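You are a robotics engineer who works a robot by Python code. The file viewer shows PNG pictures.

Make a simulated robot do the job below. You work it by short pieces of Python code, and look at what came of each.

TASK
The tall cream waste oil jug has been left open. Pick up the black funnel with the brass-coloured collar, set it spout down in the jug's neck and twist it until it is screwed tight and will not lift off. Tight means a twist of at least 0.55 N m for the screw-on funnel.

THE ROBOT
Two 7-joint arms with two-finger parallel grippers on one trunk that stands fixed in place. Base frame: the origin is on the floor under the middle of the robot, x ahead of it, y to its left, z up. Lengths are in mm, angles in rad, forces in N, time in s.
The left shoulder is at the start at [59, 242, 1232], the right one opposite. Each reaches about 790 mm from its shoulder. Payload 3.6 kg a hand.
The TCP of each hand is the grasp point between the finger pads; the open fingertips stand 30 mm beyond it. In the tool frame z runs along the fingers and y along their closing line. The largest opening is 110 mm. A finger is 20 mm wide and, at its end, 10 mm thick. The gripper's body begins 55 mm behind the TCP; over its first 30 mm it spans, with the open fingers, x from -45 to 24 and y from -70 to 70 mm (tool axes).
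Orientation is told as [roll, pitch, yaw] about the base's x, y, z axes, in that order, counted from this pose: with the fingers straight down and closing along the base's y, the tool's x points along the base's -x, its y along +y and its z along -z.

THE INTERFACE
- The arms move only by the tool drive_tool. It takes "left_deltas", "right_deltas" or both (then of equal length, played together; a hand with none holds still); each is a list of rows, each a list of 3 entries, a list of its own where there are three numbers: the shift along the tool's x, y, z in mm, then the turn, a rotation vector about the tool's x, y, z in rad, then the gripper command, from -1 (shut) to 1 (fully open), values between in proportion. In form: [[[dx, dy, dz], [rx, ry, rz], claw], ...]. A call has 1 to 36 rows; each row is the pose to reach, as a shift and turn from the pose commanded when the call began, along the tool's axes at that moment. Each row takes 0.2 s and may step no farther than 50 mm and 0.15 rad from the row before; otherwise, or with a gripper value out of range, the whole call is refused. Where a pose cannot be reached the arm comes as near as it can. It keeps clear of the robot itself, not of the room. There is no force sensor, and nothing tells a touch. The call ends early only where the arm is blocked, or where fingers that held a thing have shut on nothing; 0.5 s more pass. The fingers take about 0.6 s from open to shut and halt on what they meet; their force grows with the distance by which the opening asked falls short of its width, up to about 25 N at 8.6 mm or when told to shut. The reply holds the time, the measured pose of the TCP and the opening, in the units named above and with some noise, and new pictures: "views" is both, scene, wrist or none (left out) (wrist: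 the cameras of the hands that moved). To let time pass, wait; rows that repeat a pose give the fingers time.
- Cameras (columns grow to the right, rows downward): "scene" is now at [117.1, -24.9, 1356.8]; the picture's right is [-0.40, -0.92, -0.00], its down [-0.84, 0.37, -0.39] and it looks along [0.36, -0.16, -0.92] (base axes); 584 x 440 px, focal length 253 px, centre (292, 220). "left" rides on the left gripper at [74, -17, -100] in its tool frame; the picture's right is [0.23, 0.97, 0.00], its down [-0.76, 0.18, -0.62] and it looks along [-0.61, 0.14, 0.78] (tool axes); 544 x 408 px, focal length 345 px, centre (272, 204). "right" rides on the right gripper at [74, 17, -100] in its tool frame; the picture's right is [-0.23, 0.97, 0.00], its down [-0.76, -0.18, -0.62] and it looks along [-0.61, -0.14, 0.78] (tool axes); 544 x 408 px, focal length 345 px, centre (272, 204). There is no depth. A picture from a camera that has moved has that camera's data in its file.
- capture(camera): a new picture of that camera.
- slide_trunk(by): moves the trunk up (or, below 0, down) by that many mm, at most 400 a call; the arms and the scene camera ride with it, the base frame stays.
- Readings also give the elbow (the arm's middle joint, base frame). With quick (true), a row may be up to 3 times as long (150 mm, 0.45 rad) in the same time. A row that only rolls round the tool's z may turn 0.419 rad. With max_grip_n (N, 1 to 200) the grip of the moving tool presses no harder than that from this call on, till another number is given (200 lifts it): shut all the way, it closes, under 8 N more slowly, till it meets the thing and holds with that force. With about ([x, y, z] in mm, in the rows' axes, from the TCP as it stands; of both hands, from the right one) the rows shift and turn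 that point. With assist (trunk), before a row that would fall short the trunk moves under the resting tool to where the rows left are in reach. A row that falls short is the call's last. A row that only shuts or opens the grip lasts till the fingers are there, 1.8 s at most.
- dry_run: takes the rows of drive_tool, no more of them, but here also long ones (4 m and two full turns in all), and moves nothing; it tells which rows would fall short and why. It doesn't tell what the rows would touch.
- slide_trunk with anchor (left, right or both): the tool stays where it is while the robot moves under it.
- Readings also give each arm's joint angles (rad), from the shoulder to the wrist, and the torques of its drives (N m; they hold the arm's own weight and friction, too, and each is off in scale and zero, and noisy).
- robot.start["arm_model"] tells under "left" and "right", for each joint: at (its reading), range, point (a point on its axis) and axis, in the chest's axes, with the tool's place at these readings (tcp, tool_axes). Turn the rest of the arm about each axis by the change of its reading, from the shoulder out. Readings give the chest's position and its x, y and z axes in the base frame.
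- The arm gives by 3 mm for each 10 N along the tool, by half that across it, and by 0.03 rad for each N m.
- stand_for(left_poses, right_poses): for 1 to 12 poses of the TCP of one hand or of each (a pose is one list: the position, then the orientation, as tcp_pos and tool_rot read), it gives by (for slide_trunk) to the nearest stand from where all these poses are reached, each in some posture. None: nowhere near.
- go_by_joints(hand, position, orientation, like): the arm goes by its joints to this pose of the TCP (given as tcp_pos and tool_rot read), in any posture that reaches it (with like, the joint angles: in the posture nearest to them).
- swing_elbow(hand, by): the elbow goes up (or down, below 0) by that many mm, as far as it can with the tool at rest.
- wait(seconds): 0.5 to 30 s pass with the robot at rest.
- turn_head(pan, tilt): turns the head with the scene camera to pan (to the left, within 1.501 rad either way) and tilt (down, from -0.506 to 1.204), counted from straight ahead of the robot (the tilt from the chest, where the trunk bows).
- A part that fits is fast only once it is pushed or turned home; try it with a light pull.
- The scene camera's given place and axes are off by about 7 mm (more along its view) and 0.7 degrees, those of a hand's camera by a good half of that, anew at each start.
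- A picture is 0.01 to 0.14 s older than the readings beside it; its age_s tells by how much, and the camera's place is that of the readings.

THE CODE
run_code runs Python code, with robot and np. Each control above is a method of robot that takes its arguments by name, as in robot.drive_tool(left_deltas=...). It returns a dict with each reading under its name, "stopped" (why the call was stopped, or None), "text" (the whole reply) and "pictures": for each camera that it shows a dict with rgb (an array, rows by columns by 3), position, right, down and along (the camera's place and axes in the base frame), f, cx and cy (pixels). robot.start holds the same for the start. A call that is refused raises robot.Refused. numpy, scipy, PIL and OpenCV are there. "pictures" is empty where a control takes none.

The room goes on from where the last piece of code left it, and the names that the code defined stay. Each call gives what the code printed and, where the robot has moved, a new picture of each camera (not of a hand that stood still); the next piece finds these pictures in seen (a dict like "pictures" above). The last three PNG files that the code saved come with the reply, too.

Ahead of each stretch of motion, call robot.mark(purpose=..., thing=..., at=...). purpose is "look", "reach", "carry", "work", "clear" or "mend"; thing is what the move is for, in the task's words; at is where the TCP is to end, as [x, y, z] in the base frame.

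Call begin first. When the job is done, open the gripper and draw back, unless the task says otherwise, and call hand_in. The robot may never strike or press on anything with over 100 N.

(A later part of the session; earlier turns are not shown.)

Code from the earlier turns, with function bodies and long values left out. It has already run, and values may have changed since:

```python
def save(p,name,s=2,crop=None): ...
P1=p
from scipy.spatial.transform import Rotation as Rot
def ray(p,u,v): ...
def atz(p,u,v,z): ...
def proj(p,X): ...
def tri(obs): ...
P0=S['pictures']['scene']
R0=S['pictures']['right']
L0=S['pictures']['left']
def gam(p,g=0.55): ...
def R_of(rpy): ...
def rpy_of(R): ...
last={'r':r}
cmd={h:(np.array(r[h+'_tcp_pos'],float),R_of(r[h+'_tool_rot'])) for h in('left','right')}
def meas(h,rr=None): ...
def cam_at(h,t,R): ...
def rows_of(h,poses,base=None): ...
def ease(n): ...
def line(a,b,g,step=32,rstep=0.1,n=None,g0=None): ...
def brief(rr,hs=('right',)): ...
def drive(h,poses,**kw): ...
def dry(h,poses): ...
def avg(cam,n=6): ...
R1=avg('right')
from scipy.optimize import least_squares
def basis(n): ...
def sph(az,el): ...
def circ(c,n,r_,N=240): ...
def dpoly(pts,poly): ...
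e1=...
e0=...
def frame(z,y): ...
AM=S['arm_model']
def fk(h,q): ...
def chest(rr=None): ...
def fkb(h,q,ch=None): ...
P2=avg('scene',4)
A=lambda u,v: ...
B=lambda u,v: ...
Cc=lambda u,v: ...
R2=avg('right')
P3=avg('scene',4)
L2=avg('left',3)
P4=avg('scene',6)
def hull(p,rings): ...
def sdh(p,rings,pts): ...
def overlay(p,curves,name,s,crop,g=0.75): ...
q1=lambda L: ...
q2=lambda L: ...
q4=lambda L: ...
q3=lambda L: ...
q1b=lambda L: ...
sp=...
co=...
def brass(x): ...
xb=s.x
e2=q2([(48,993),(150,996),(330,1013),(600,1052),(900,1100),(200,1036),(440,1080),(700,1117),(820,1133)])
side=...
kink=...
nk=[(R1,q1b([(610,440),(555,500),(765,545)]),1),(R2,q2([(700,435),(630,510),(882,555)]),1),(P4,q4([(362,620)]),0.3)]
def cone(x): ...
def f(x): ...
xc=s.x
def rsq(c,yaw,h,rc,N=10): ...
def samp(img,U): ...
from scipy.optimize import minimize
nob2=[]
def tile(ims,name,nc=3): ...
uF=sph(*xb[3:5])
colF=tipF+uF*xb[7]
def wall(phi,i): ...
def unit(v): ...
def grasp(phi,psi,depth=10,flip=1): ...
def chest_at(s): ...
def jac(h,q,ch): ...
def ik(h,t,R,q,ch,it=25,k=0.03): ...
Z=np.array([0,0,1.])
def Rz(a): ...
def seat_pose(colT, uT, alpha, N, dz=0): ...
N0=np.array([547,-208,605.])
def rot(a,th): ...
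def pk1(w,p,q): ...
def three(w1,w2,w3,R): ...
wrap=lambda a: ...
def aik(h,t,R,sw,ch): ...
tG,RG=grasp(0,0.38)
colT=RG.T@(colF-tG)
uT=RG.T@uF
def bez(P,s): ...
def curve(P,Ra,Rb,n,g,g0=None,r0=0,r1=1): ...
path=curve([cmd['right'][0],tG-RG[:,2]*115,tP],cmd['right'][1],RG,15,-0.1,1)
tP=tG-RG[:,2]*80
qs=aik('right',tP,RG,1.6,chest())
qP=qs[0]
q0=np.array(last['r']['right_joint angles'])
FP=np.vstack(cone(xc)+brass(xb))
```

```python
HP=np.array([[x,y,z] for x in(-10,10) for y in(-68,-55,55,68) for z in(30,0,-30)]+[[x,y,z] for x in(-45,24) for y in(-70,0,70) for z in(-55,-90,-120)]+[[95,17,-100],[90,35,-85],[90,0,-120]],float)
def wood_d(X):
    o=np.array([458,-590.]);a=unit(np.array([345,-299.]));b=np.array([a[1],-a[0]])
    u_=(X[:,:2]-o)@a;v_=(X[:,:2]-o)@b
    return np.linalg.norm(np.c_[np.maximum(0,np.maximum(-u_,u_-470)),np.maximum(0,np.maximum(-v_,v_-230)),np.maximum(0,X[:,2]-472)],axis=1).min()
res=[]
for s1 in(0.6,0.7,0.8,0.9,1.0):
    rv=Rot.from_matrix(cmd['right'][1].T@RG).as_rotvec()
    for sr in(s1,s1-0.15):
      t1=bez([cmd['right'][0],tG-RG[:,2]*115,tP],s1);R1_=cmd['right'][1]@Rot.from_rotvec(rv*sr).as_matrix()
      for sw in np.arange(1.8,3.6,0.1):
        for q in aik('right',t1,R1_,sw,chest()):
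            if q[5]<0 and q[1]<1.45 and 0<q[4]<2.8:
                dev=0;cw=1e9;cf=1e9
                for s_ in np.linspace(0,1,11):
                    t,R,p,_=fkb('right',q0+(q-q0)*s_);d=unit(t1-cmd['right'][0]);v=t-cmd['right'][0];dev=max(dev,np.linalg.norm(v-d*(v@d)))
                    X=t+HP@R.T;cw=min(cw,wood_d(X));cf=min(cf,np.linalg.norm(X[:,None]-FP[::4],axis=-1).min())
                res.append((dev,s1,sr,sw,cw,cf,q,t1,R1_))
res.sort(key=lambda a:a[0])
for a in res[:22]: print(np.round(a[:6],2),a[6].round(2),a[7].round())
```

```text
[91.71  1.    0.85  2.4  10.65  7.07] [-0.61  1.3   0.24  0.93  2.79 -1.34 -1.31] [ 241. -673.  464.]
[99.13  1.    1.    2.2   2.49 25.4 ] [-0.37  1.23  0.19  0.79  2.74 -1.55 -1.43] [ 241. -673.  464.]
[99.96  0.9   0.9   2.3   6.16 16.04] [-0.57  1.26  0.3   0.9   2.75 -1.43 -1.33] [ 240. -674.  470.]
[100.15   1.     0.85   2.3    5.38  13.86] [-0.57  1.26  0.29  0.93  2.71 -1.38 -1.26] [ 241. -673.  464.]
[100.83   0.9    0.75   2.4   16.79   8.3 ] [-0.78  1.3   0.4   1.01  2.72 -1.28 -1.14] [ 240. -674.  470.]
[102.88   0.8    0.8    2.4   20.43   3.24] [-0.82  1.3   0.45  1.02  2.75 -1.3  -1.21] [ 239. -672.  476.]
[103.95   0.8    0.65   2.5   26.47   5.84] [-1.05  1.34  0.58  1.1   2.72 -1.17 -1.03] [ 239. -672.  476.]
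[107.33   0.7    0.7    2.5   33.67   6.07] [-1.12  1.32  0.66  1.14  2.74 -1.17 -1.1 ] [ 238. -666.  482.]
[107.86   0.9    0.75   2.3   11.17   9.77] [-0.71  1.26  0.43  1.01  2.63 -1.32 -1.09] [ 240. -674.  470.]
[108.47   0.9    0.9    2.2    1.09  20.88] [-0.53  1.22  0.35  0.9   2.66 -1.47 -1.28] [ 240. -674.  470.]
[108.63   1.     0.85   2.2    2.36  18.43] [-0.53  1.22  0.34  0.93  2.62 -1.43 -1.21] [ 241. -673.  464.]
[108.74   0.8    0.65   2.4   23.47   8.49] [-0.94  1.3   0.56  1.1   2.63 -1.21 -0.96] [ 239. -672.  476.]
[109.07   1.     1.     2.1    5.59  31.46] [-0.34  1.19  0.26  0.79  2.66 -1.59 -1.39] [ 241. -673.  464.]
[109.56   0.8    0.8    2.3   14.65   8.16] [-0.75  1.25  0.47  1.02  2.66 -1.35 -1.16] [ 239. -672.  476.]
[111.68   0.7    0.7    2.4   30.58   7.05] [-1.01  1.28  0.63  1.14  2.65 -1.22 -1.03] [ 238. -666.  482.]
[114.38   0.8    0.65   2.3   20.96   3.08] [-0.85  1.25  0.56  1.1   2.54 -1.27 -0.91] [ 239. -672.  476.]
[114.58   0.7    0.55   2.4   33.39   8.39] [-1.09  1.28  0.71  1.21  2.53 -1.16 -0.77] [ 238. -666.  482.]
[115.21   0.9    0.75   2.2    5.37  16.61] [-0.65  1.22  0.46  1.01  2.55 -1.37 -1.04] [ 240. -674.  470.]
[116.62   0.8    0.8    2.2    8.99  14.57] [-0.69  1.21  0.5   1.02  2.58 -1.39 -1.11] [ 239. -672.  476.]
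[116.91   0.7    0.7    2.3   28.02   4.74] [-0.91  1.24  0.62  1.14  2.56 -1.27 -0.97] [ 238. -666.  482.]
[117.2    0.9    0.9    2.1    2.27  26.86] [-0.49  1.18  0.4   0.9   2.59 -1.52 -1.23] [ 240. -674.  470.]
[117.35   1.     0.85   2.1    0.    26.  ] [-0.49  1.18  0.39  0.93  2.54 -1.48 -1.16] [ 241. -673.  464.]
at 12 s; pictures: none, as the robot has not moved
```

```python
import time
t0c,R0c=cmd['right']
def path2(c1,c2,mid,n=16,g=-0.1):
    rv=Rot.from_matrix(RG@R0c.T).as_rotvec()
    return [(bez([t0c,c1,c2,tP],s),Rot.from_rotvec(bez([np.zeros(3),rv*0.5+mid,rv],s)).as_matrix()@R0c,1+(g-1)*min(1,s*1.3)) for s in ease(n)]
def clr(path):
    cw=cf=1e9
    for t,R,g in path:
        H=HP.copy();H[:24,1]-=np.sign(H[:24,1])*(1-g)*27.5
        X=t+H@R.T;cw=min(cw,wood_d(X));cf=min(cf,np.linalg.norm(X[:,None]-FP[::3],axis=-1).min())
    return round(cw),round(cf)
tP=tG-RG[:,2]*70
T=time.time()
for c1 in([226,-540,440],[270,-540,450],[190,-540,450],[226,-580,490]):
    for mid in([0,0,0],[0,.3,0],[-.3,0,0],[-.3,.3,0],[0,-.3,0]):
        pa=path2(c1,tG-RG[:,2]*110,np.array(mid))
        rr=robot.dry_run(right_deltas=rows_of('right',pa+line((tP,RG),(tG,RG),-0.1)))
        print(c1,mid,clr(pa),rr['text'][:110])
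print(time.time()-T,rr.keys())
```

```text
[226, -540, 440] [0, 0, 0] (35, 26) right hand would fall short: row 17, 18, 19 (row 17: joint 1, 3 at its end (1 is at the shoulder); short by 21
[226, -540, 440] [0, 0.3, 0] (35, 28) right hand would fall short: row 17, 18, 19 (row 17: joint 1, 3 at its end (1 is at the shoulder); short by 21
[226, -540, 440] [-0.3, 0, 0] (35, 33) right hand would fall short: row 17, 18, 19 (row 17: joint 1, 3 at its end (1 is at the shoulder); short by 21
[226, -540, 440] [-0.3, 0.3, 0] (35, 33) right hand would fall short: row 17, 18, 19 (row 17: joint 1, 3 at its end (1 is at the shoulder); short by 21
[226, -540, 440] [0, -0.3, 0] (35, 27) right hand would fall short: row 17, 18, 19 (row 17: joint 1, 3 at its end (1 is at the shoulder); short by 21
[270, -540, 450] [0, 0, 0] (35, 31) right hand would fall short: row 17, 18, 19 (row 17: joint 1, 3 at its end (1 is at the shoulder); short by 21
[270, -540, 450] [0, 0.3, 0] (35, 32) right hand would fall short: row 17, 18, 19 (row 17: joint 1, 3 at its end (1 is at the shoulder); short by 21
[270, -540, 450] [-0.3, 0, 0] (35, 33) right hand would fall short: row 17, 18, 19 (row 17: joint 1, 3 at its end (1 is at the shoulder); short by 21
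[270, -540, 450] [-0.3, 0.3, 0] (35, 33) right hand would fall short: row 17, 18, 19 (row 17: joint 1, 3 at its end (1 is at the shoulder); short by 21
[270, -540, 450] [0, -0.3, 0] (35, 28) right hand would fall short: row 17, 18, 19 (row 17: joint 1, 3 at its end (1 is at the shoulder); short by 21
[190, -540, 450] [0, 0, 0] (35, 32) right hand would fall short: row 17, 18, 19 (row 17: joint 1, 3 at its end (1 is at the shoulder); short by 21
[190, -540, 450] [0, 0.3, 0] (35, 32) right hand would fall short: row 17, 18, 19 (row 17: joint 1, 3 at its end (1 is at the shoulder); short by 21
[190, -540, 450] [-0.3, 0, 0] (35, 33) right hand would fall short: row 17, 18, 19 (row 17: joint 1, 3 at its end (1 is at the shoulder); short by 21
[190, -540, 450] [-0.3, 0.3, 0] (35, 33) right hand would fall short: row 17, 18, 19 (row 17: joint 1, 3 at its end (1 is at the shoulder); short by 21
[190, -540, 450] [0, -0.3, 0] (35, 32) right hand would fall short: row 17, 18, 19 (row 17: joint 1, 3 at its end (1 is at the shoulder); short by 21
[226, -580, 490] [0, 0, 0] (35, 33) right hand would fall short: row 17, 18, 19 (row 17: joint 1, 3 at its end (1 is at the shoulder); short by 21
[226, -580, 490] [0, 0.3, 0] (35, 33) right hand would fall short: row 17, 18, 19 (row 17: joint 1, 3 at its end (1 is at the shoulder); short by 21
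[226, -580, 490] [-0.3, 0, 0] (35, 33) right hand would fall short: row 17, 18, 19 (row 17: joint 1, 3 at its end (1 is at the shoulder); short by 21
[226, -580, 490] [-0.3, 0.3, 0] (35, 33) right hand would fall short: row 17, 18, 19 (row 17: joint 1, 3 at its end (1 is at the shoulder); short by 21
[226, -580, 490] [0, -0.3, 0] (35, 33) right hand would fall short: row 12, 13, 14, 15, 16, 17, 18, 19 (row 12: joint 3, 5 at its end (1 is at the sh
5.379872798919678 dict_keys(['stopped', 'text', 'right hand would fall short', 'pictures'])
at 12 s; pictures: scene
```

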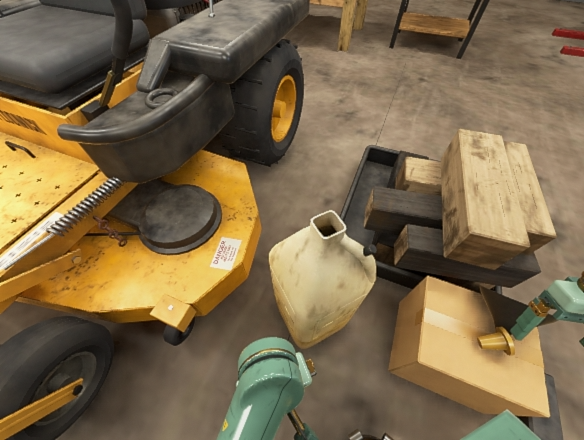

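```python
print(tri([(R0,166,190),(P4,469,233),Cc(860,660)]),tri([(R0,53,151),(P4,529,246)]),tri([(R0,98,107),(R1,268,262),(P4,495,269)]),tri([(R0,184,143),(R1,355,259),(P4,443,255)]))
print(tri([(R0,22,122),(P4,530,253)]),atz(R0,0,160,440).round(),atz(R0,49,176,440).round())
def wood_d(X):
    o=np.array([458,-592.]);a=unit(np.array([345,-299.]));b=np.array([a[1],-a[0]])
    u_=(X[:,:2]-o)@a;v_=(X[:,:2]-o)@b
    f=lambda u0,v0,v1,z:np.linalg.norm(np.c_[np.maximum(0,np.maximum(u0-u_,u_-470)),np.maximum(0,np.maximum(v0-v_,v_-v1)),np.maximum(0,X[:,2]-z)],axis=1).min()
    return min(f(0,0,140,472),f(45,140,240,470),f(0,-130,300,335))
def hand_pts(t,R): return t+HP@R.T
def cost(q,show=False):
    L=0;pen=0;tp,Rp=fkb('right',q0)[:2]
    for s_ in np.linspace(0,1,9)[1:]:
        t,R,p,_=fkb('right',q0+(q-q0)*s_);L+=np.linalg.norm(t-tp)+100*np.linalg.norm(Rot.from_matrix(Rp.T@R).as_rotvec());tp,Rp=t,R
        X=hand_pts(t,R);cw=wood_d(X);cf=np.linalg.norm(X[:,None]-FP[::6],axis=-1).min()
        pen+=max(0,70-cw)**2+max(0,50-cf)**2
        if show: print(t.round(),rpy_of(R).round(2),round(cw),round(cf),p[3].round())
    L+=np.linalg.norm(tP-tp)+100*np.linalg.norm(Rot.from_matrix(Rp.T@RG).as_rotvec())
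    return L+0.2*pen
best=None
for x0 in([0.2,1.35,-1,1.0,2.5,-.9,-.5],[-.5,1.3,0,1.0,2.5,-1,-.8]):
    s=minimize(cost,x0,bounds=[(-1,1.5),(0.8,1.36),(-2,1),(0.7,2),(1,2.65),(-2,-.3),(-2,2)],method='L-BFGS-B',options=dict(maxiter=60))
    print(s.x.round(2),s.fun);cost(s.x,True)
    if best is None or s.fun<best.fun: best=s
```

```text
(array([ 466.364, -606.34 ,  449.683]), [[-2.1, 0.1], [1.0, -0.9], [-2.1, -0.5]]) (array([ 377.353, -722.602,  443.304]), [[0.4, -1.3], [0.2, -0.6]]) (array([ 374.546, -712.035,  316.294]), [[0.1, -0.4], [-0.2, -0.3], [0.0, -0.4]]) (array([ 469.718, -605.237,  310.727]), [[1.2, 0.5], [-0.8, 1.1], [0.3, 0.7]])
(array([ 368.371, -838.205,  328.208]), [[-0.4, 1.2], [-0.1, 0.7]]) [ 376. -805.  440.] [ 414. -757.  440.]
[ 0.69  1.36 -1.14  0.71  2.65 -1.76  0.05] 345.81651871944393
[ 230. -555.  507.] [-0.02  0.37 -0.53] 147 96 [ 236. -543.  965.]
[ 233. -586.  497.] [-0.03  0.4  -0.52] 127 77 [ 226. -549.  943.]
[ 235. -612.  488.] [-0.02  0.44 -0.51] 104 65 [ 218. -553.  919.]
[ 236. -632.  481.] [-0.01  0.48 -0.5 ] 89 62 [ 214. -555.  895.]
[ 237. -648.  475.] [ 0.03  0.52 -0.48] 79 56 [ 213. -554.  870.]
[ 237. -658.  470.] [ 0.07  0.56 -0.45] 74 51 [ 215. -552.  845.]
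[ 237. -664.  467.] [ 0.13  0.6  -0.41] 70 48 [ 219. -548.  821.]
[ 238. -666.  465.] [ 0.21  0.64 -0.36] 66 49 [ 227. -541.  797.]
[-0.48  1.36 -0.04  1.39  2.65 -1.22 -0.67] 465.3527586969269
[ 240. -512.  499.] [ 0.1   0.38 -0.38] 147 98 [ 251. -542.  960.]
[ 251. -502.  480.] [ 0.21  0.39 -0.23] 127 86 [ 249. -547.  934.]
[ 261. -493.  463.] [ 0.32  0.38 -0.1 ] 110 78 [ 243. -551.  909.]
[ 267. -487.  449.] [0.42 0.34 0.01] 95 76 [ 233. -553.  886.]
[ 270. -484.  438.] [0.51 0.29 0.09] 86 69 [ 219. -554.  866.]
[ 270. -486.  431.] [0.59 0.22 0.14] 81 62 [ 202. -553.  849.]
[ 264. -493.  427.] [0.64 0.14 0.17] 79 53 [ 182. -550.  835.]
[ 254. -506.  427.] [0.68 0.05 0.19] 80 46 [ 160. -546.  825.]
at 12 s; pictures: none, as the robot has not moved
```

```python
def wood_d(X):
    o=np.array([464,-603.]);a=unit(np.array([345,-290.]));b=np.array([a[1],-a[0]])
    u_=(X[:,:2]-o)@a;v_=(X[:,:2]-o)@b
    f=lambda u0,v0,v1,z:np.linalg.norm(np.c_[np.maximum(0,np.maximum(u0-u_,u_-480)),np.maximum(0,np.maximum(v0-v_,v_-v1)),np.maximum(0,X[:,2]-z)],axis=1).min()
    return min(f(0,0,147,455),f(50,147,240,450),f(0,-130,300,320))
def cost(q,show=False):
    L=0;pen=0;tp,Rp=fkb('right',q0)[:2]
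    for s_ in np.linspace(0,1,9)[1:]:
        t,R,p,_=fkb('right',q0+(q-q0)*s_);L+=np.hypot(np.linalg.norm(t-tp),200*np.linalg.norm(Rot.from_matrix(Rp.T@R).as_rotvec()));tp,Rp=t,R
        X=hand_pts(t,R);cw=wood_d(X);cf=np.linalg.norm(X[:,None]-FP[::6],axis=-1).min()
        pen+=max(0,70-cw)**2+max(0,55-cf)**2
        if show: print(t.round(),rpy_of(R).round(2),round(cw),round(cf),p[3].round())
    L+=np.hypot(np.linalg.norm(tP-tp),200*np.linalg.norm(Rot.from_matrix(Rp.T@RG).as_rotvec()))
    return L+0.5*pen
s=minimize(cost,best.x,bounds=[(-1,1.5),(0.8,1.34),(-2,1),(0.7,2),(1,2.6),(-2,-.3),(-2,2)],method='L-BFGS-B',options=dict(maxiter=80))
qI=s.x;print(qI.round(2),s.fun);cost(qI,True)
print(clr([(tP,RG,-.1),(tG,RG,-.1)]))
```

```text
[ 0.57  1.34 -1.16  0.76  2.6  -1.7  -0.28] 454.78083252600084
[ 224. -552.  506.] [-0.    0.38 -0.49] 166 97 [ 237. -543.  964.]
[ 220. -580.  493.] [ 0.01  0.43 -0.43] 146 78 [ 227. -549.  941.]
[ 215. -603.  481.] [ 0.03  0.47 -0.37] 133 66 [ 219. -553.  916.]
[ 210. -622.  471.] [ 0.07  0.52 -0.3 ] 124 59 [ 214. -555.  891.]
[ 204. -636.  462.] [ 0.13  0.57 -0.23] 113 55 [ 211. -554.  865.]
[ 198. -645.  455.] [ 0.21  0.61 -0.15] 105 55 [ 210. -551.  839.]
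[ 192. -649.  449.] [ 0.32  0.64 -0.05] 98 54 [ 212. -546.  813.]
[ 187. -650.  444.] [0.43 0.66 0.05] 94 55 [ 216. -539.  788.]
(54, 24)
at 12 s; pictures: none, as the robot has not moved
```

```python
tI,RI=fkb('right',qI)[:2];tI=tI+[8,0,22]
robot.mark(purpose="reach",thing="black funnel with the brass-coloured collar",at=tG.tolist())
r=robot.go_by_joints(hand='right',position=tI.tolist(),orientation=rpy_of(RI).tolist(),like=qI.tolist());last['r']=r;brief(r)
cmd['right']=(tI,RI)
R4=avg('right');overlay(R4,brass(xb)+cone(xc),'a.png',2.5,(0,0,544,408))
pa=curve([tI,tG-RG[:,2]*90,tP],RI,RG,13,-0.15,1);print(clr(pa))
dry('right',pa+line((tP,RG),(tG,RG),-0.15))
```

```text
clock 14.6 stopped None
right [194.8, -650.0, 463.9] [0.439, 0.658, 0.051] w 109.9 
 q [0.447, 1.407, -0.979, 0.864, 2.583, -1.738, -0.209] 
 tau [1.24, 16.29, 2.14, -3.14, -0.14, -0.48, -0.09] elbow [211.1, -546.4, 808.5]
chest [183.3, 0.3, 893.1] [0.8619, 0.0002, -0.5071] [-7.0, 756.0]
(69, 32)
every row is in reach
at 15 s; pictures: scene, right, a.png
```

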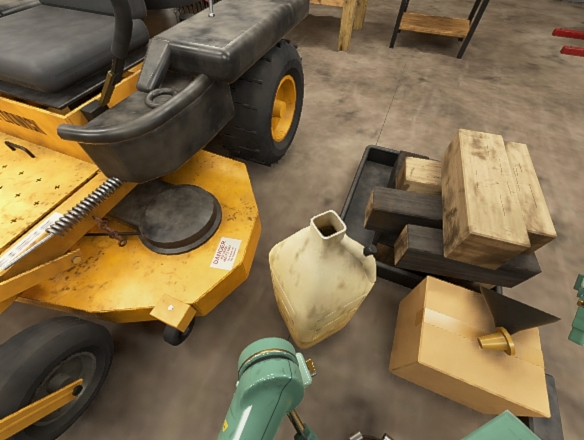

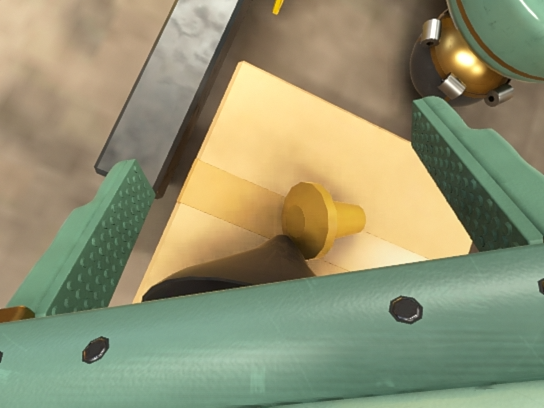

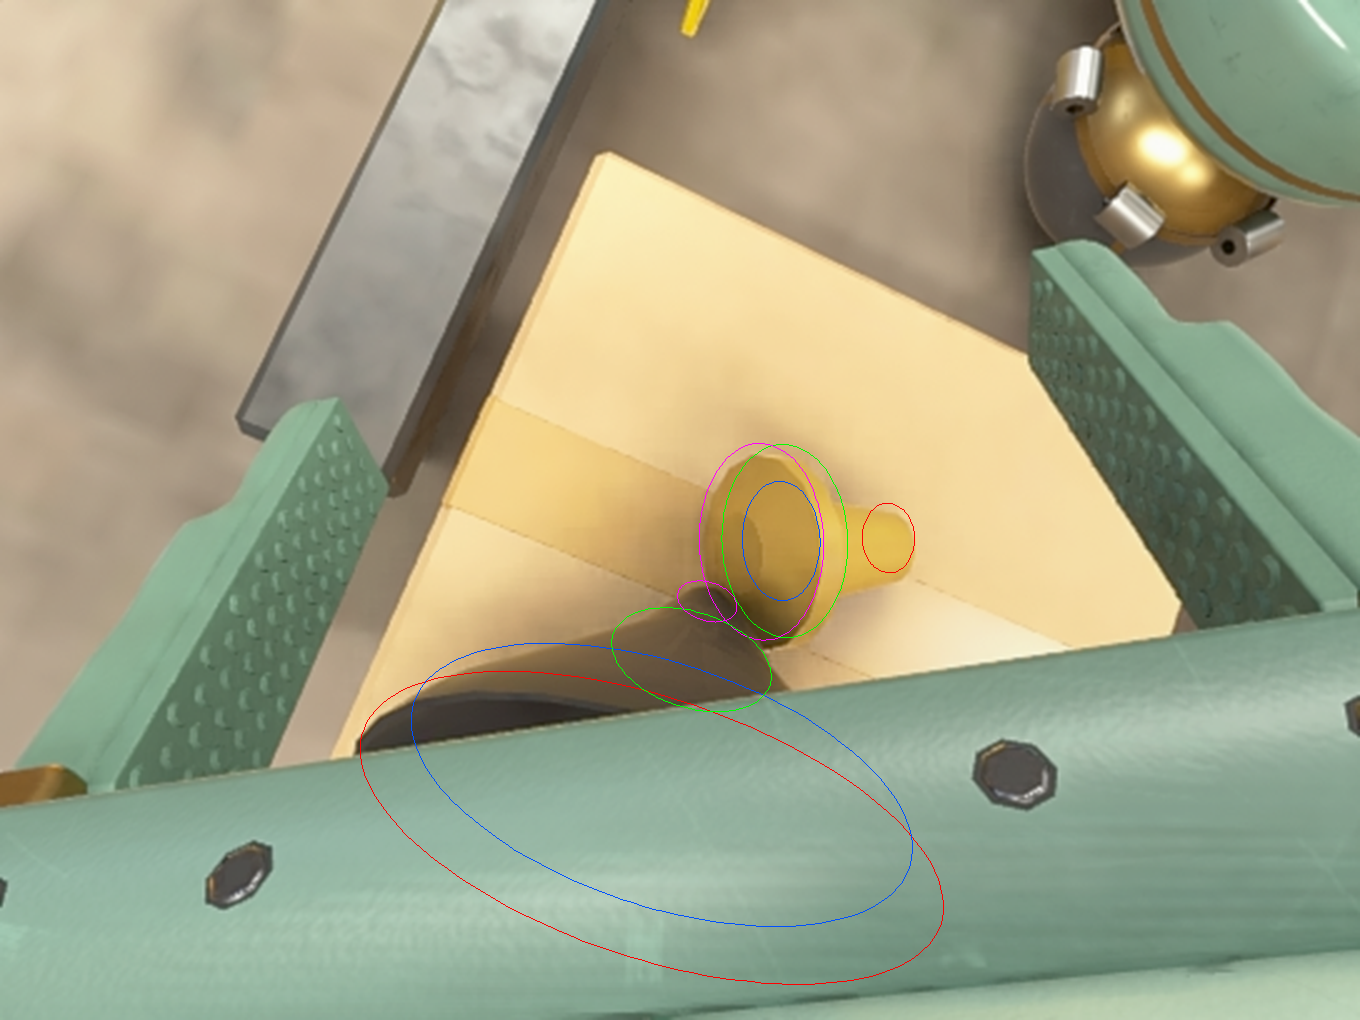

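```python
P5=avg('scene',6)
r=drive('right',pa)
R5=avg('right');overlay(R5,brass(xb)+cone(xc),'a.png',2.5,(0,0,544,408))
save(gam(R4,0.7),'b.png',9,(245,170,380,290))
save(gam(P5,0.65),'c.png',12,(465,275,565,365))
```

```text
clock 18.6 stopped None
right [242.2, -666.9, 455.2] [0.327, -0.363, 0.578] w 47.0 
 q [-0.328, 1.196, 0.208, 0.805, 2.676, -1.552, -1.408] 
 tau [-1.69, 10.76, 4.39, -1.6, 0.22, -0.18, -0.01] elbow [135.0, -531.5, 793.8]
chest [183.2, 0.3, 893.2] [0.862, 0.0002, -0.507] [-7.0, 756.0]
at 19 s; pictures: scene, right, a.png, b.png, c.png
```

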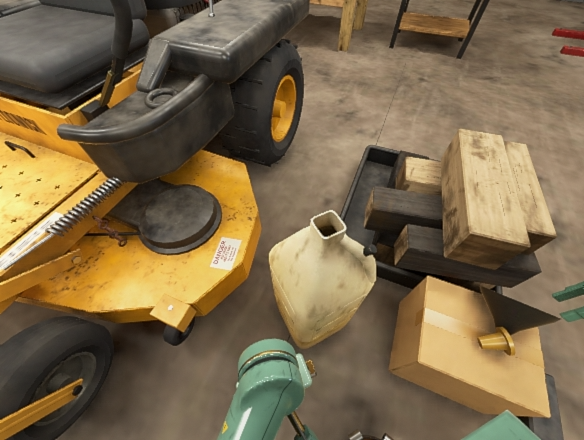

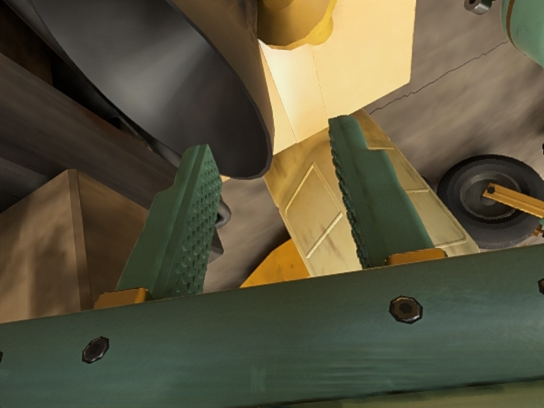

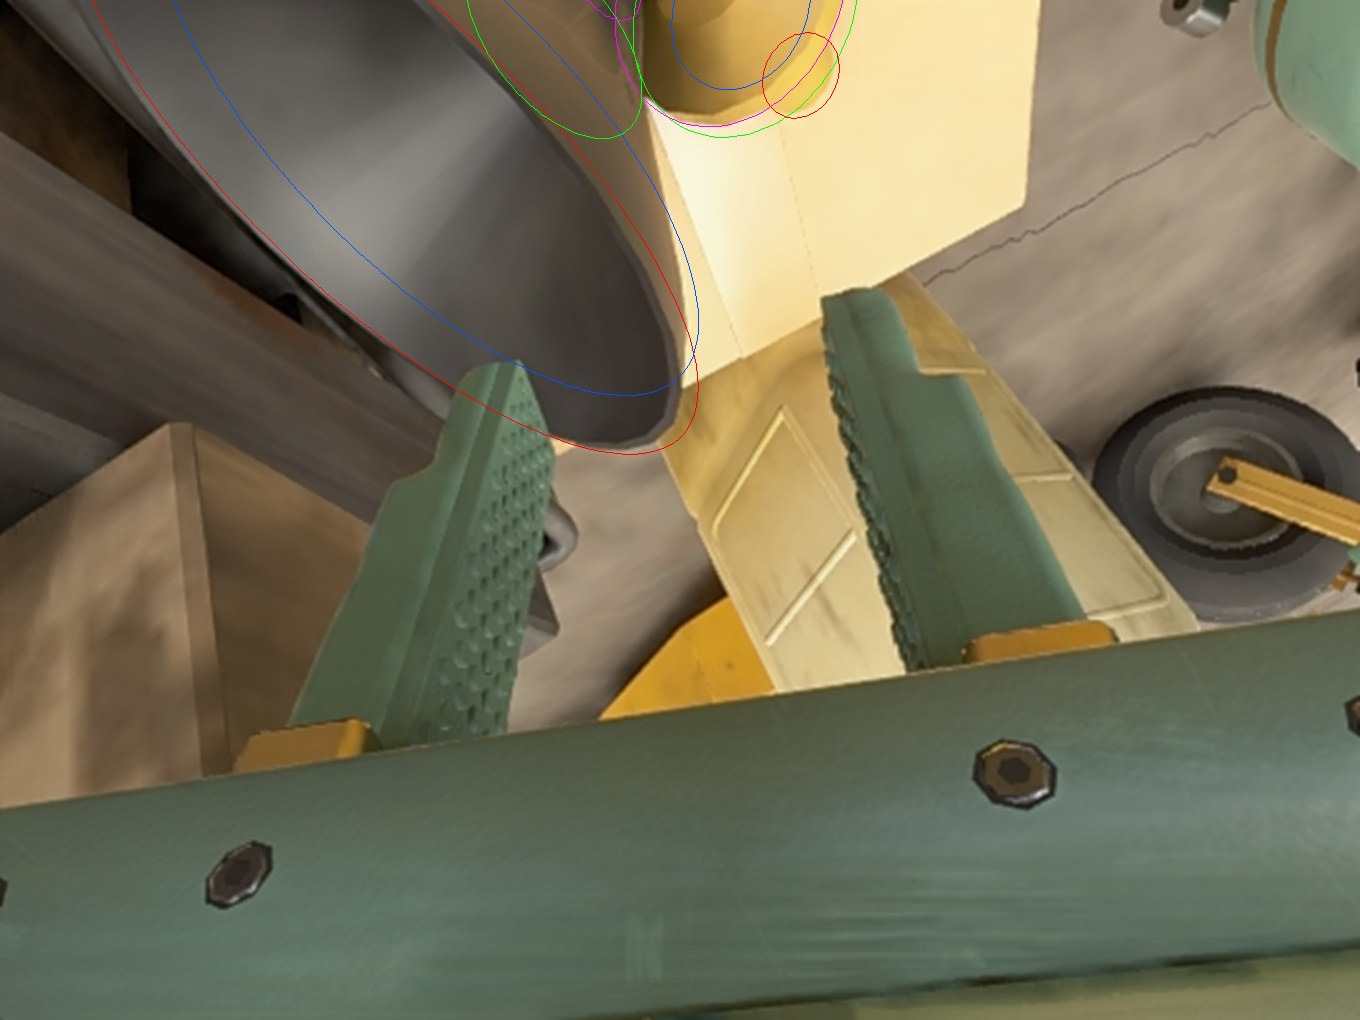

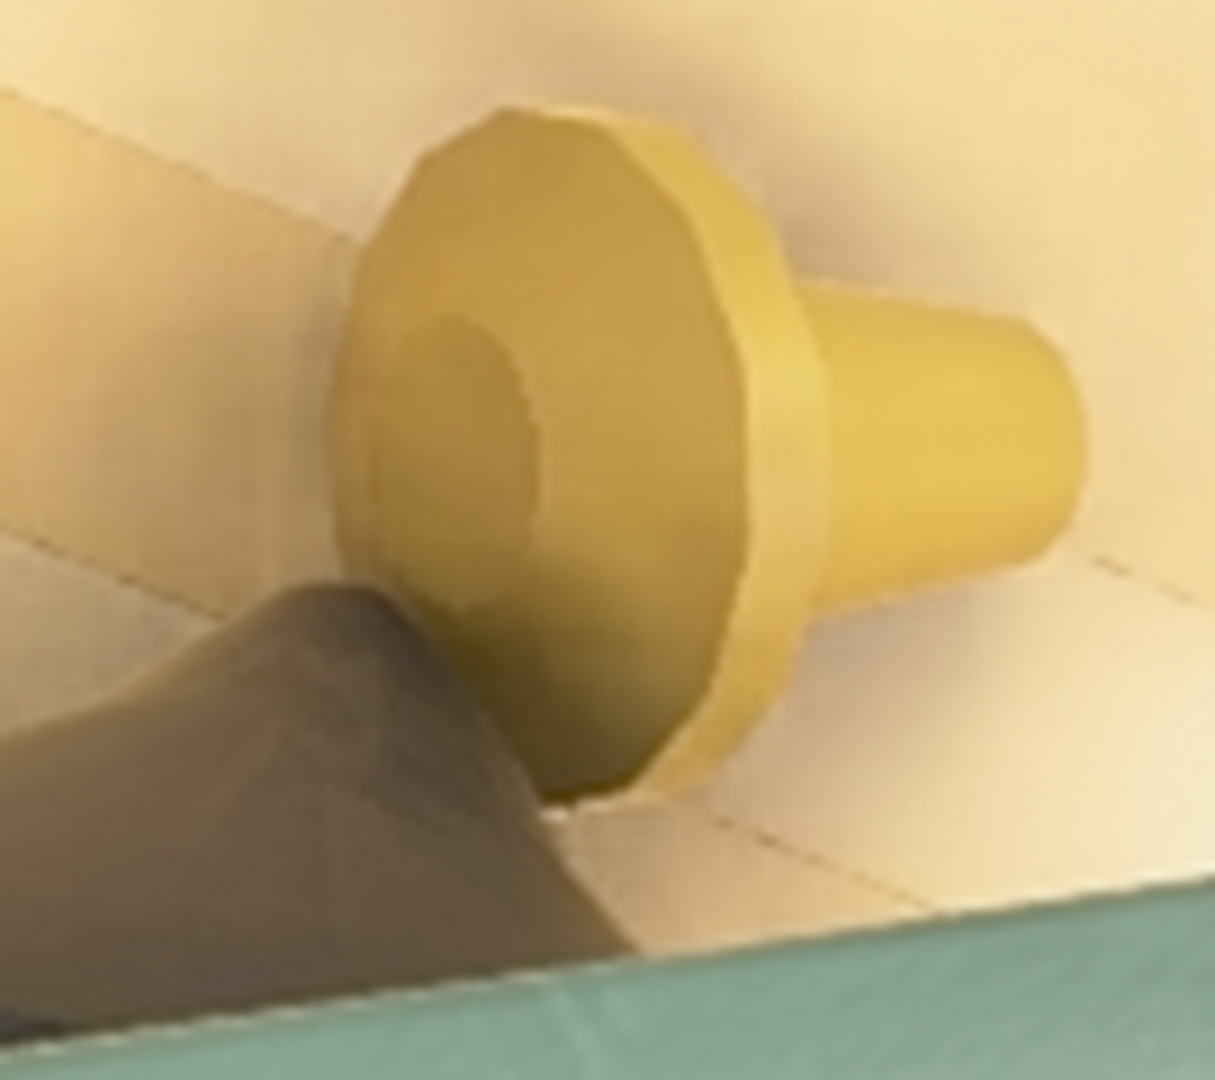

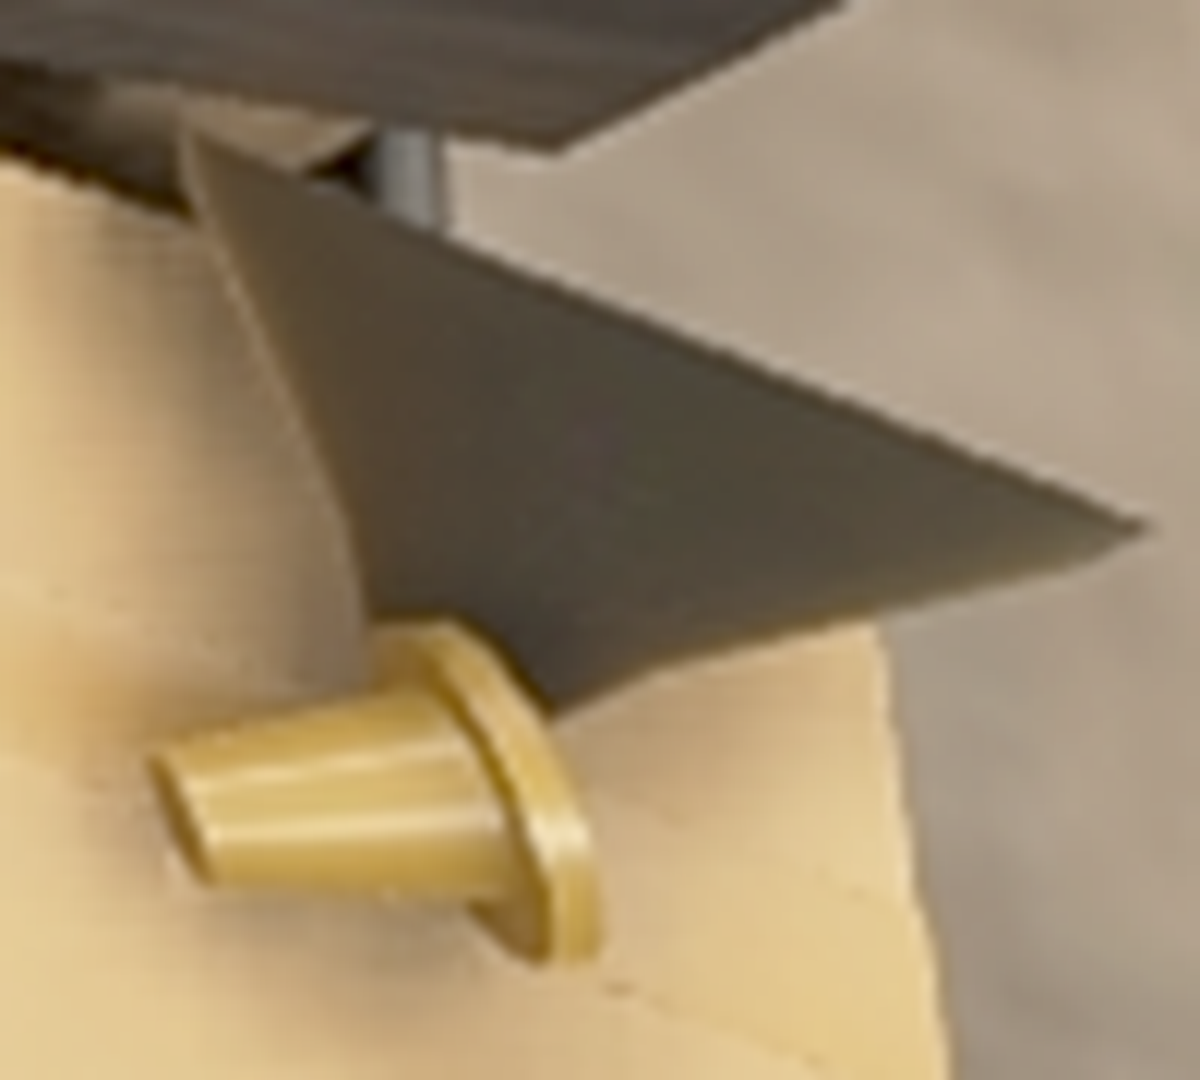

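```python
save(gam(R5,0.6),'a.png',4,(0,0,350,200))
save(gam(R5,0.6),'b.png',10,(220,0,350,70))
save(gam(R4,0.6),'c.png',6,(125,215,335,315))
```

```text
at 19 s; pictures: a.png, b.png, c.png
```

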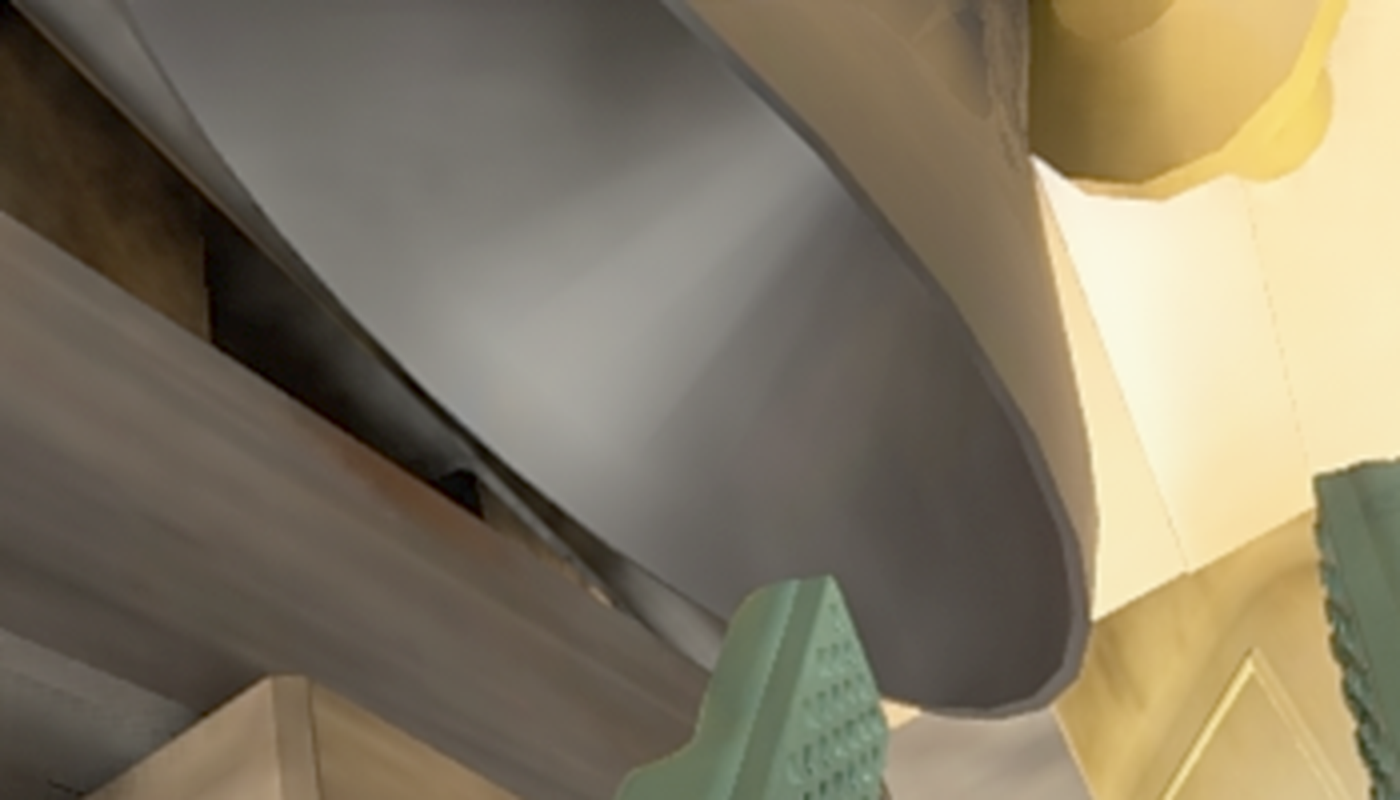

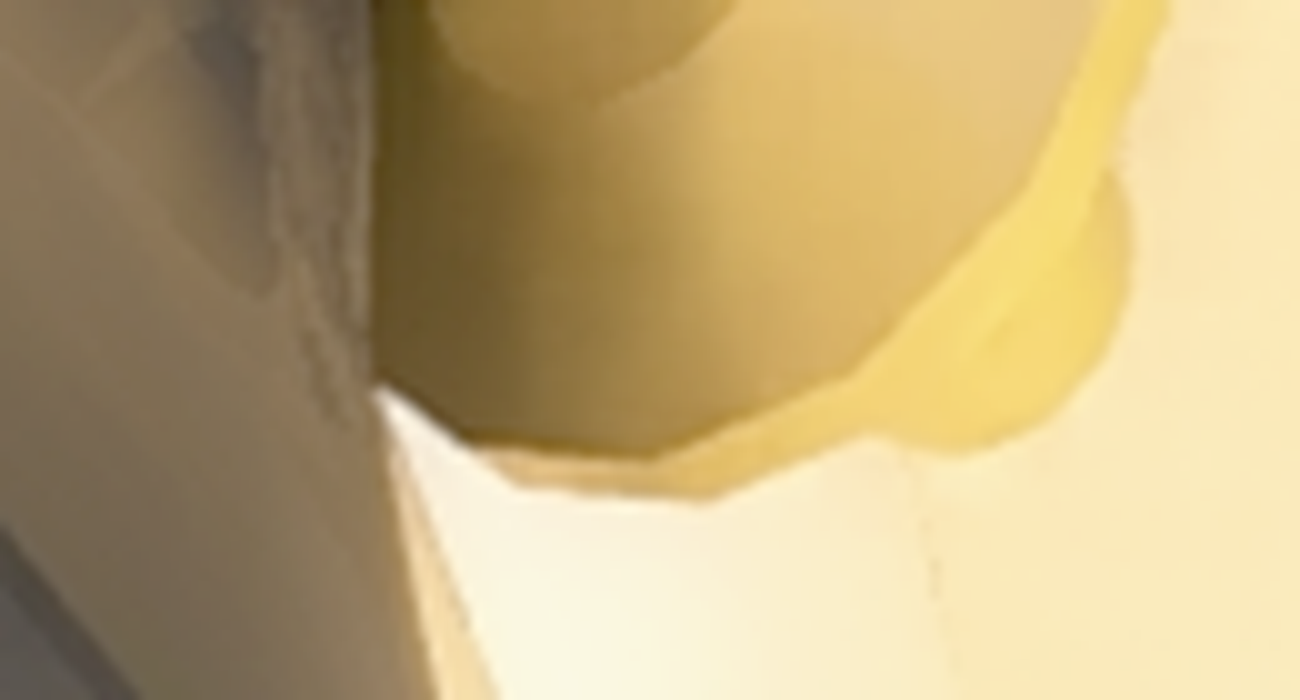

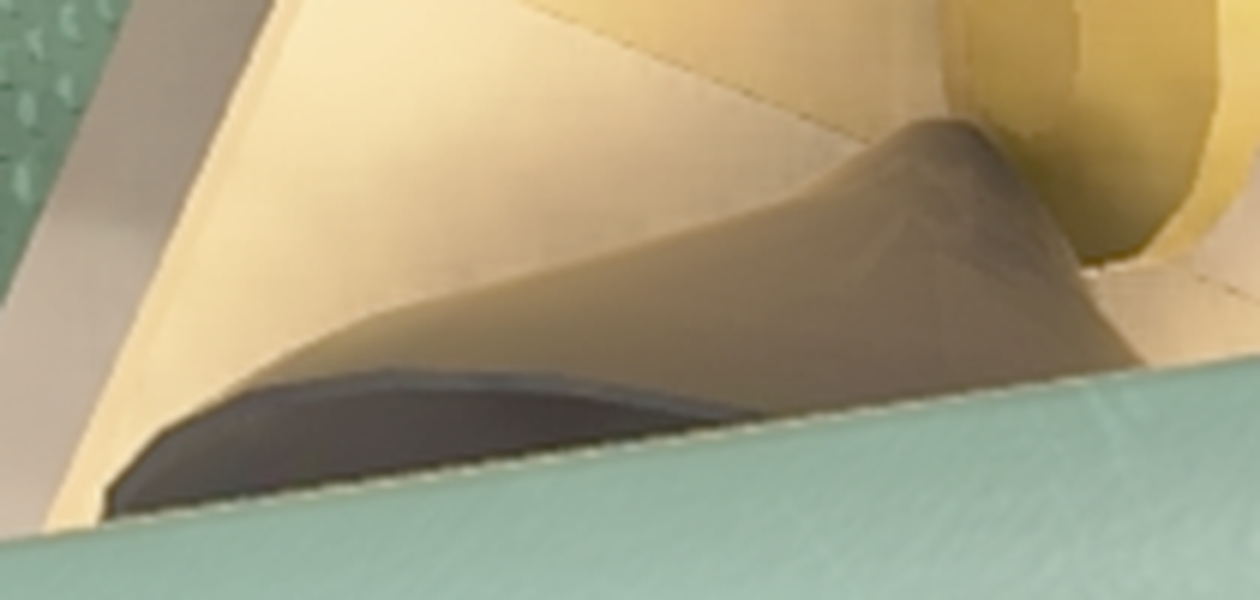

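```python
def corr(p,e):
    B=np.array([p['right'],p['down'],p['along']],float).T;U,_,Vt=np.linalg.svd(B);B=U@Vt
    B2=B@Rot.from_rotvec(np.array(e[3:6])/1000).as_matrix();q=dict(p);q['position']=np.array(p['position'])+B@e[:3];q['right'],q['down'],q['along']=B2.T;return q
PIC=dict(P0=P0,P1=P1,P2=P2,P3=P3,P4=P4,P5=P5,R0=R0,R1=R1,R2=R2,R4=R4,R5=R5,L0=L0,L2=L2)
LM={'A':dict(R1=(189,57.5),R2=(137,44),R4=(243.5,61),P5=(548.5,416.5)),
 'B':dict(R1=(385,61),R2=(433.5,49.5),P5=(417.5,361.5),P2=Cc(146,912)[1:],R5=(410,82)),
 'C':dict(R0=(214,112.3),R1=(367,220.5),P5=(427.5,275.5),P0=(365.7,211.2),P2=Cc(517,700)[1:]),
 'T2':dict(R0=(241,58),R1=(373.8,159.3),R2=(412,195),R5=(297,143)),
 'T3':dict(R1=(192.5,126.3),R2=(146.5,146),R4=(198.5,158.8)),
 'W':dict(R0=(98,107),R1=(268,262),P5=(495,269),R5=(72,169.5)),
 'axle':dict(R5=(491,189.7),P0=A(1188,405)[1:],P2=B(1085,670)[1:],P5=(78,390),L0=(470,148),L2=(513.5,199)),
 'bolt':dict(L0=(343,176.3),L2=(360,235),P5=(170.6,307.5),P2=(294.5,219)),
 'vent':dict(R0=(431.5,208),P5=(372.3,249),P2=Cc(282,338)[1:],P1=(212.5,274.8),P0=(317.3,194.5)),
 'neck':{k:tuple(o[1:]) for k,o in zip(['P0','P1','P2','P3','P4'],nob2)}}
q5=lambda L:np.array(L)/4;q5b=lambda L:np.array(L)/10+[220,0];qr4=lambda L:np.array(L)/9+[245,170];qr4b=lambda L:np.array(L)/6+[125,215]
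nm=lambda p:[k for k,v in PIC.items() if v is p][0]
SP=[(nm(p),u) for p,u,w in sp]+[('R4',qr4([(810,283),(1020,318),(1070,375),(1087,450),(1070,520),(1040,558),(830,610)])),('R5',q5b([(1135,250),(1100,360),(1020,440),(940,457)]))]
CO=[(nm(p),u) for p,u,w in co]+[('R4',qr4([(500,108),(590,105),(680,135),(765,215),(820,350),(830,500),(800,660),(720,780),(420,160),(355,265),(330,400),(338,550)])),('R5',q5b([(520,487),(705,502),(1168,10),(385,388)]))]
CT=[('R4',qr4([(600,128),(690,215),(745,365),(750,545),(710,690),(635,785)])),('R5',q5b([(470,447),(655,460),(852,372),(1025,190)])),('R2',q2([(740,240),(785,350),(822,440)]))]
DT=[('R4',qr4([(450,316),(515,355),(540,450),(520,565),(465,605),(378,470)])),('R5',q5b([(435,10),(500,90),(600,108),(725,20)])),('R2',q2([(667,285),(742,447)]))]
RIM=[('R1',e1),('R0',e0),('R2',e2),('P5',q4([(178,128),(440,235),(750,370),(1030,478),(1150,527)])),('R5',q5([(125,0),(200,135),(300,270),(620,555),(720,622),(930,712),(1000,718),(1050,705),(1082,670),(1090,610),(1075,520),(1030,415),(945,290),(830,140),(690,0)])),('R4',qr4b([(105,495),(160,432),(255,385),(400,368),(560,377),(760,410)]))]
SD=[(nm(p),u) for p,u,w in side]+[('R5',q5([(1050,260),(1075,380),(1095,490)])),('R4',qr4b([(400,308),(600,250),(770,202),(1135,355)])),('P5',q4([(700,658)]))]
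NK=[(nm(p),u) for p,u,w in nk]+[('R5',q5([(1028,10),(1029,130)])),('R4',qr4([(150,675),(260,605),(430,640),(520,770)])),('P5',q4([(565,715)]))]
KK=[(nm(p),u) for p,u,w in kink]+[('R4',qr4([(110,700)])),('R5',q5([(1032,170)])),('P5',q4([(650,670)]))]
TP=[('R4',qr4([(295,590),(335,582),(380,592)])),('R2',q2([(703,432)]))]
keys=list(LM)
def unpack(x): return x[:18].reshape(3,6),x[18:30],x[30:44],x[44:].reshape(-1,3)
def res_(x):
    E,b,c,X=unpack(x);C={k:corr(p,E['PRL'.index(k[0])]) for k,p in PIC.items()}
    bb=brass(b);u=sph(*b[3:5]);dt=circ(b[:3]+u*b[10],u,b[11],60);k=cone(c)
    o=[(E/np.array([[5,5,9,9,9,9],[3,3,5,5,5,5],[3,3,5,5,5,5]])).ravel()*0.6]
    for n_,P in zip(keys,X):
        for cn,uv in LM[n_].items(): o.append((proj(C[cn],P)-uv)*(2 if n_=='neck' else 1))
    w=0.6
    o+=[w*sdh(C[n_],bb[:2],U) for n_,U in SP]+[w*sdh(C[n_],bb[2:],U) for n_,U in CO]+[w*dpoly(U,proj(C[n_],bb[3])) for n_,U in CT]+[w*dpoly(U,proj(C[n_],dt)) for n_,U in DT]
    o+=[w*sdh(C[n_],k[:1],U) for n_,U in RIM]+[w*sdh(C[n_],k[1:3],U) for n_,U in SD]+[w*sdh(C[n_],k[2:],U) for n_,U in NK]+[w*.5*dpoly(U,proj(C[n_],k[2])) for n_,U in KK]+[w*dpoly(U,proj(C[n_],k[3])) for n_,U in TP]
    o+=[w*dpoly(q2([(135,890)]),proj(C['R2'],k[1])),c[12:14]*30]
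    return np.concatenate(o)
X0=np.array([tri([(PIC[k],*uv) for k,uv in LM[n_].items()])[0] for n_ in keys])
x0=np.r_[np.zeros(18),xb[:10],72,14,xc,X0.ravel()]
T=time.time();s=least_squares(res_,x0,x_scale='jac',loss='soft_l1',max_nfev=12);print(time.time()-T,np.sqrt(np.mean(s.fun**2)))
E,xb2,xc2,X=unpack(s.x);print(E);print(xb2);print(xc2)
for n_,P in zip(keys,X):print(n_,P.round(1))
print([c[:,2].min().round(1) for c in brass(xb2)+cone(xc2)])
cR=lambda p:corr(p,E[1]);cP=lambda p:corr(p,E[0]);cL=lambda p:corr(p,E[2])
overlay(cR(R5),brass(xb2)+cone(xc2),'a.png',4,(0,0,350,200));overlay(cR(R4),brass(xb2)+cone(xc2),'b.png',5,(125,160,385,315))
```

```text
4.396135330200195 0.5197559647947837
[[ 0.764 -0.134  4.082  1.116 -2.813 -3.586]
 [ 0.178 -0.873  5.704 -0.302  0.922 -1.07 ]
 [-1.977  1.782  2.789 -2.901 -5.955 -1.113]]
[ 241.42  -540.045  271.156   -1.916    0.375   13.743   20.679   53.662   33.304    8.968   70.564   13.466]
[ 286.953 -675.172  330.902   -0.877    0.622   83.54    15.      75.841   72.242   28.821  101.595   11.477   -0.01    -0.036]
A [  57.9 -580.3  256.1]
B [ 268.7 -371.1  257.5]
C [ 448.1 -550.6  262.3]
T2 [ 373.8 -476.3  258. ]
T3 [ 132.8 -654.8  257.6]
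W [ 378.3 -714.3  309.3]
axle [572.7 509.  158.4]
bolt [670.3 215.6 233.5]
vent [ 487.5 -284.1  552.7]
neck [ 549.2 -207.5  603.5]
[np.float64(258.4), np.float64(271.5), np.float64(259.8), np.float64(263.1), np.float64(263.0), np.float64(260.1), np.float64(263.3), np.float64(259.4)]
at 19 s; pictures: a.png, b.png
```

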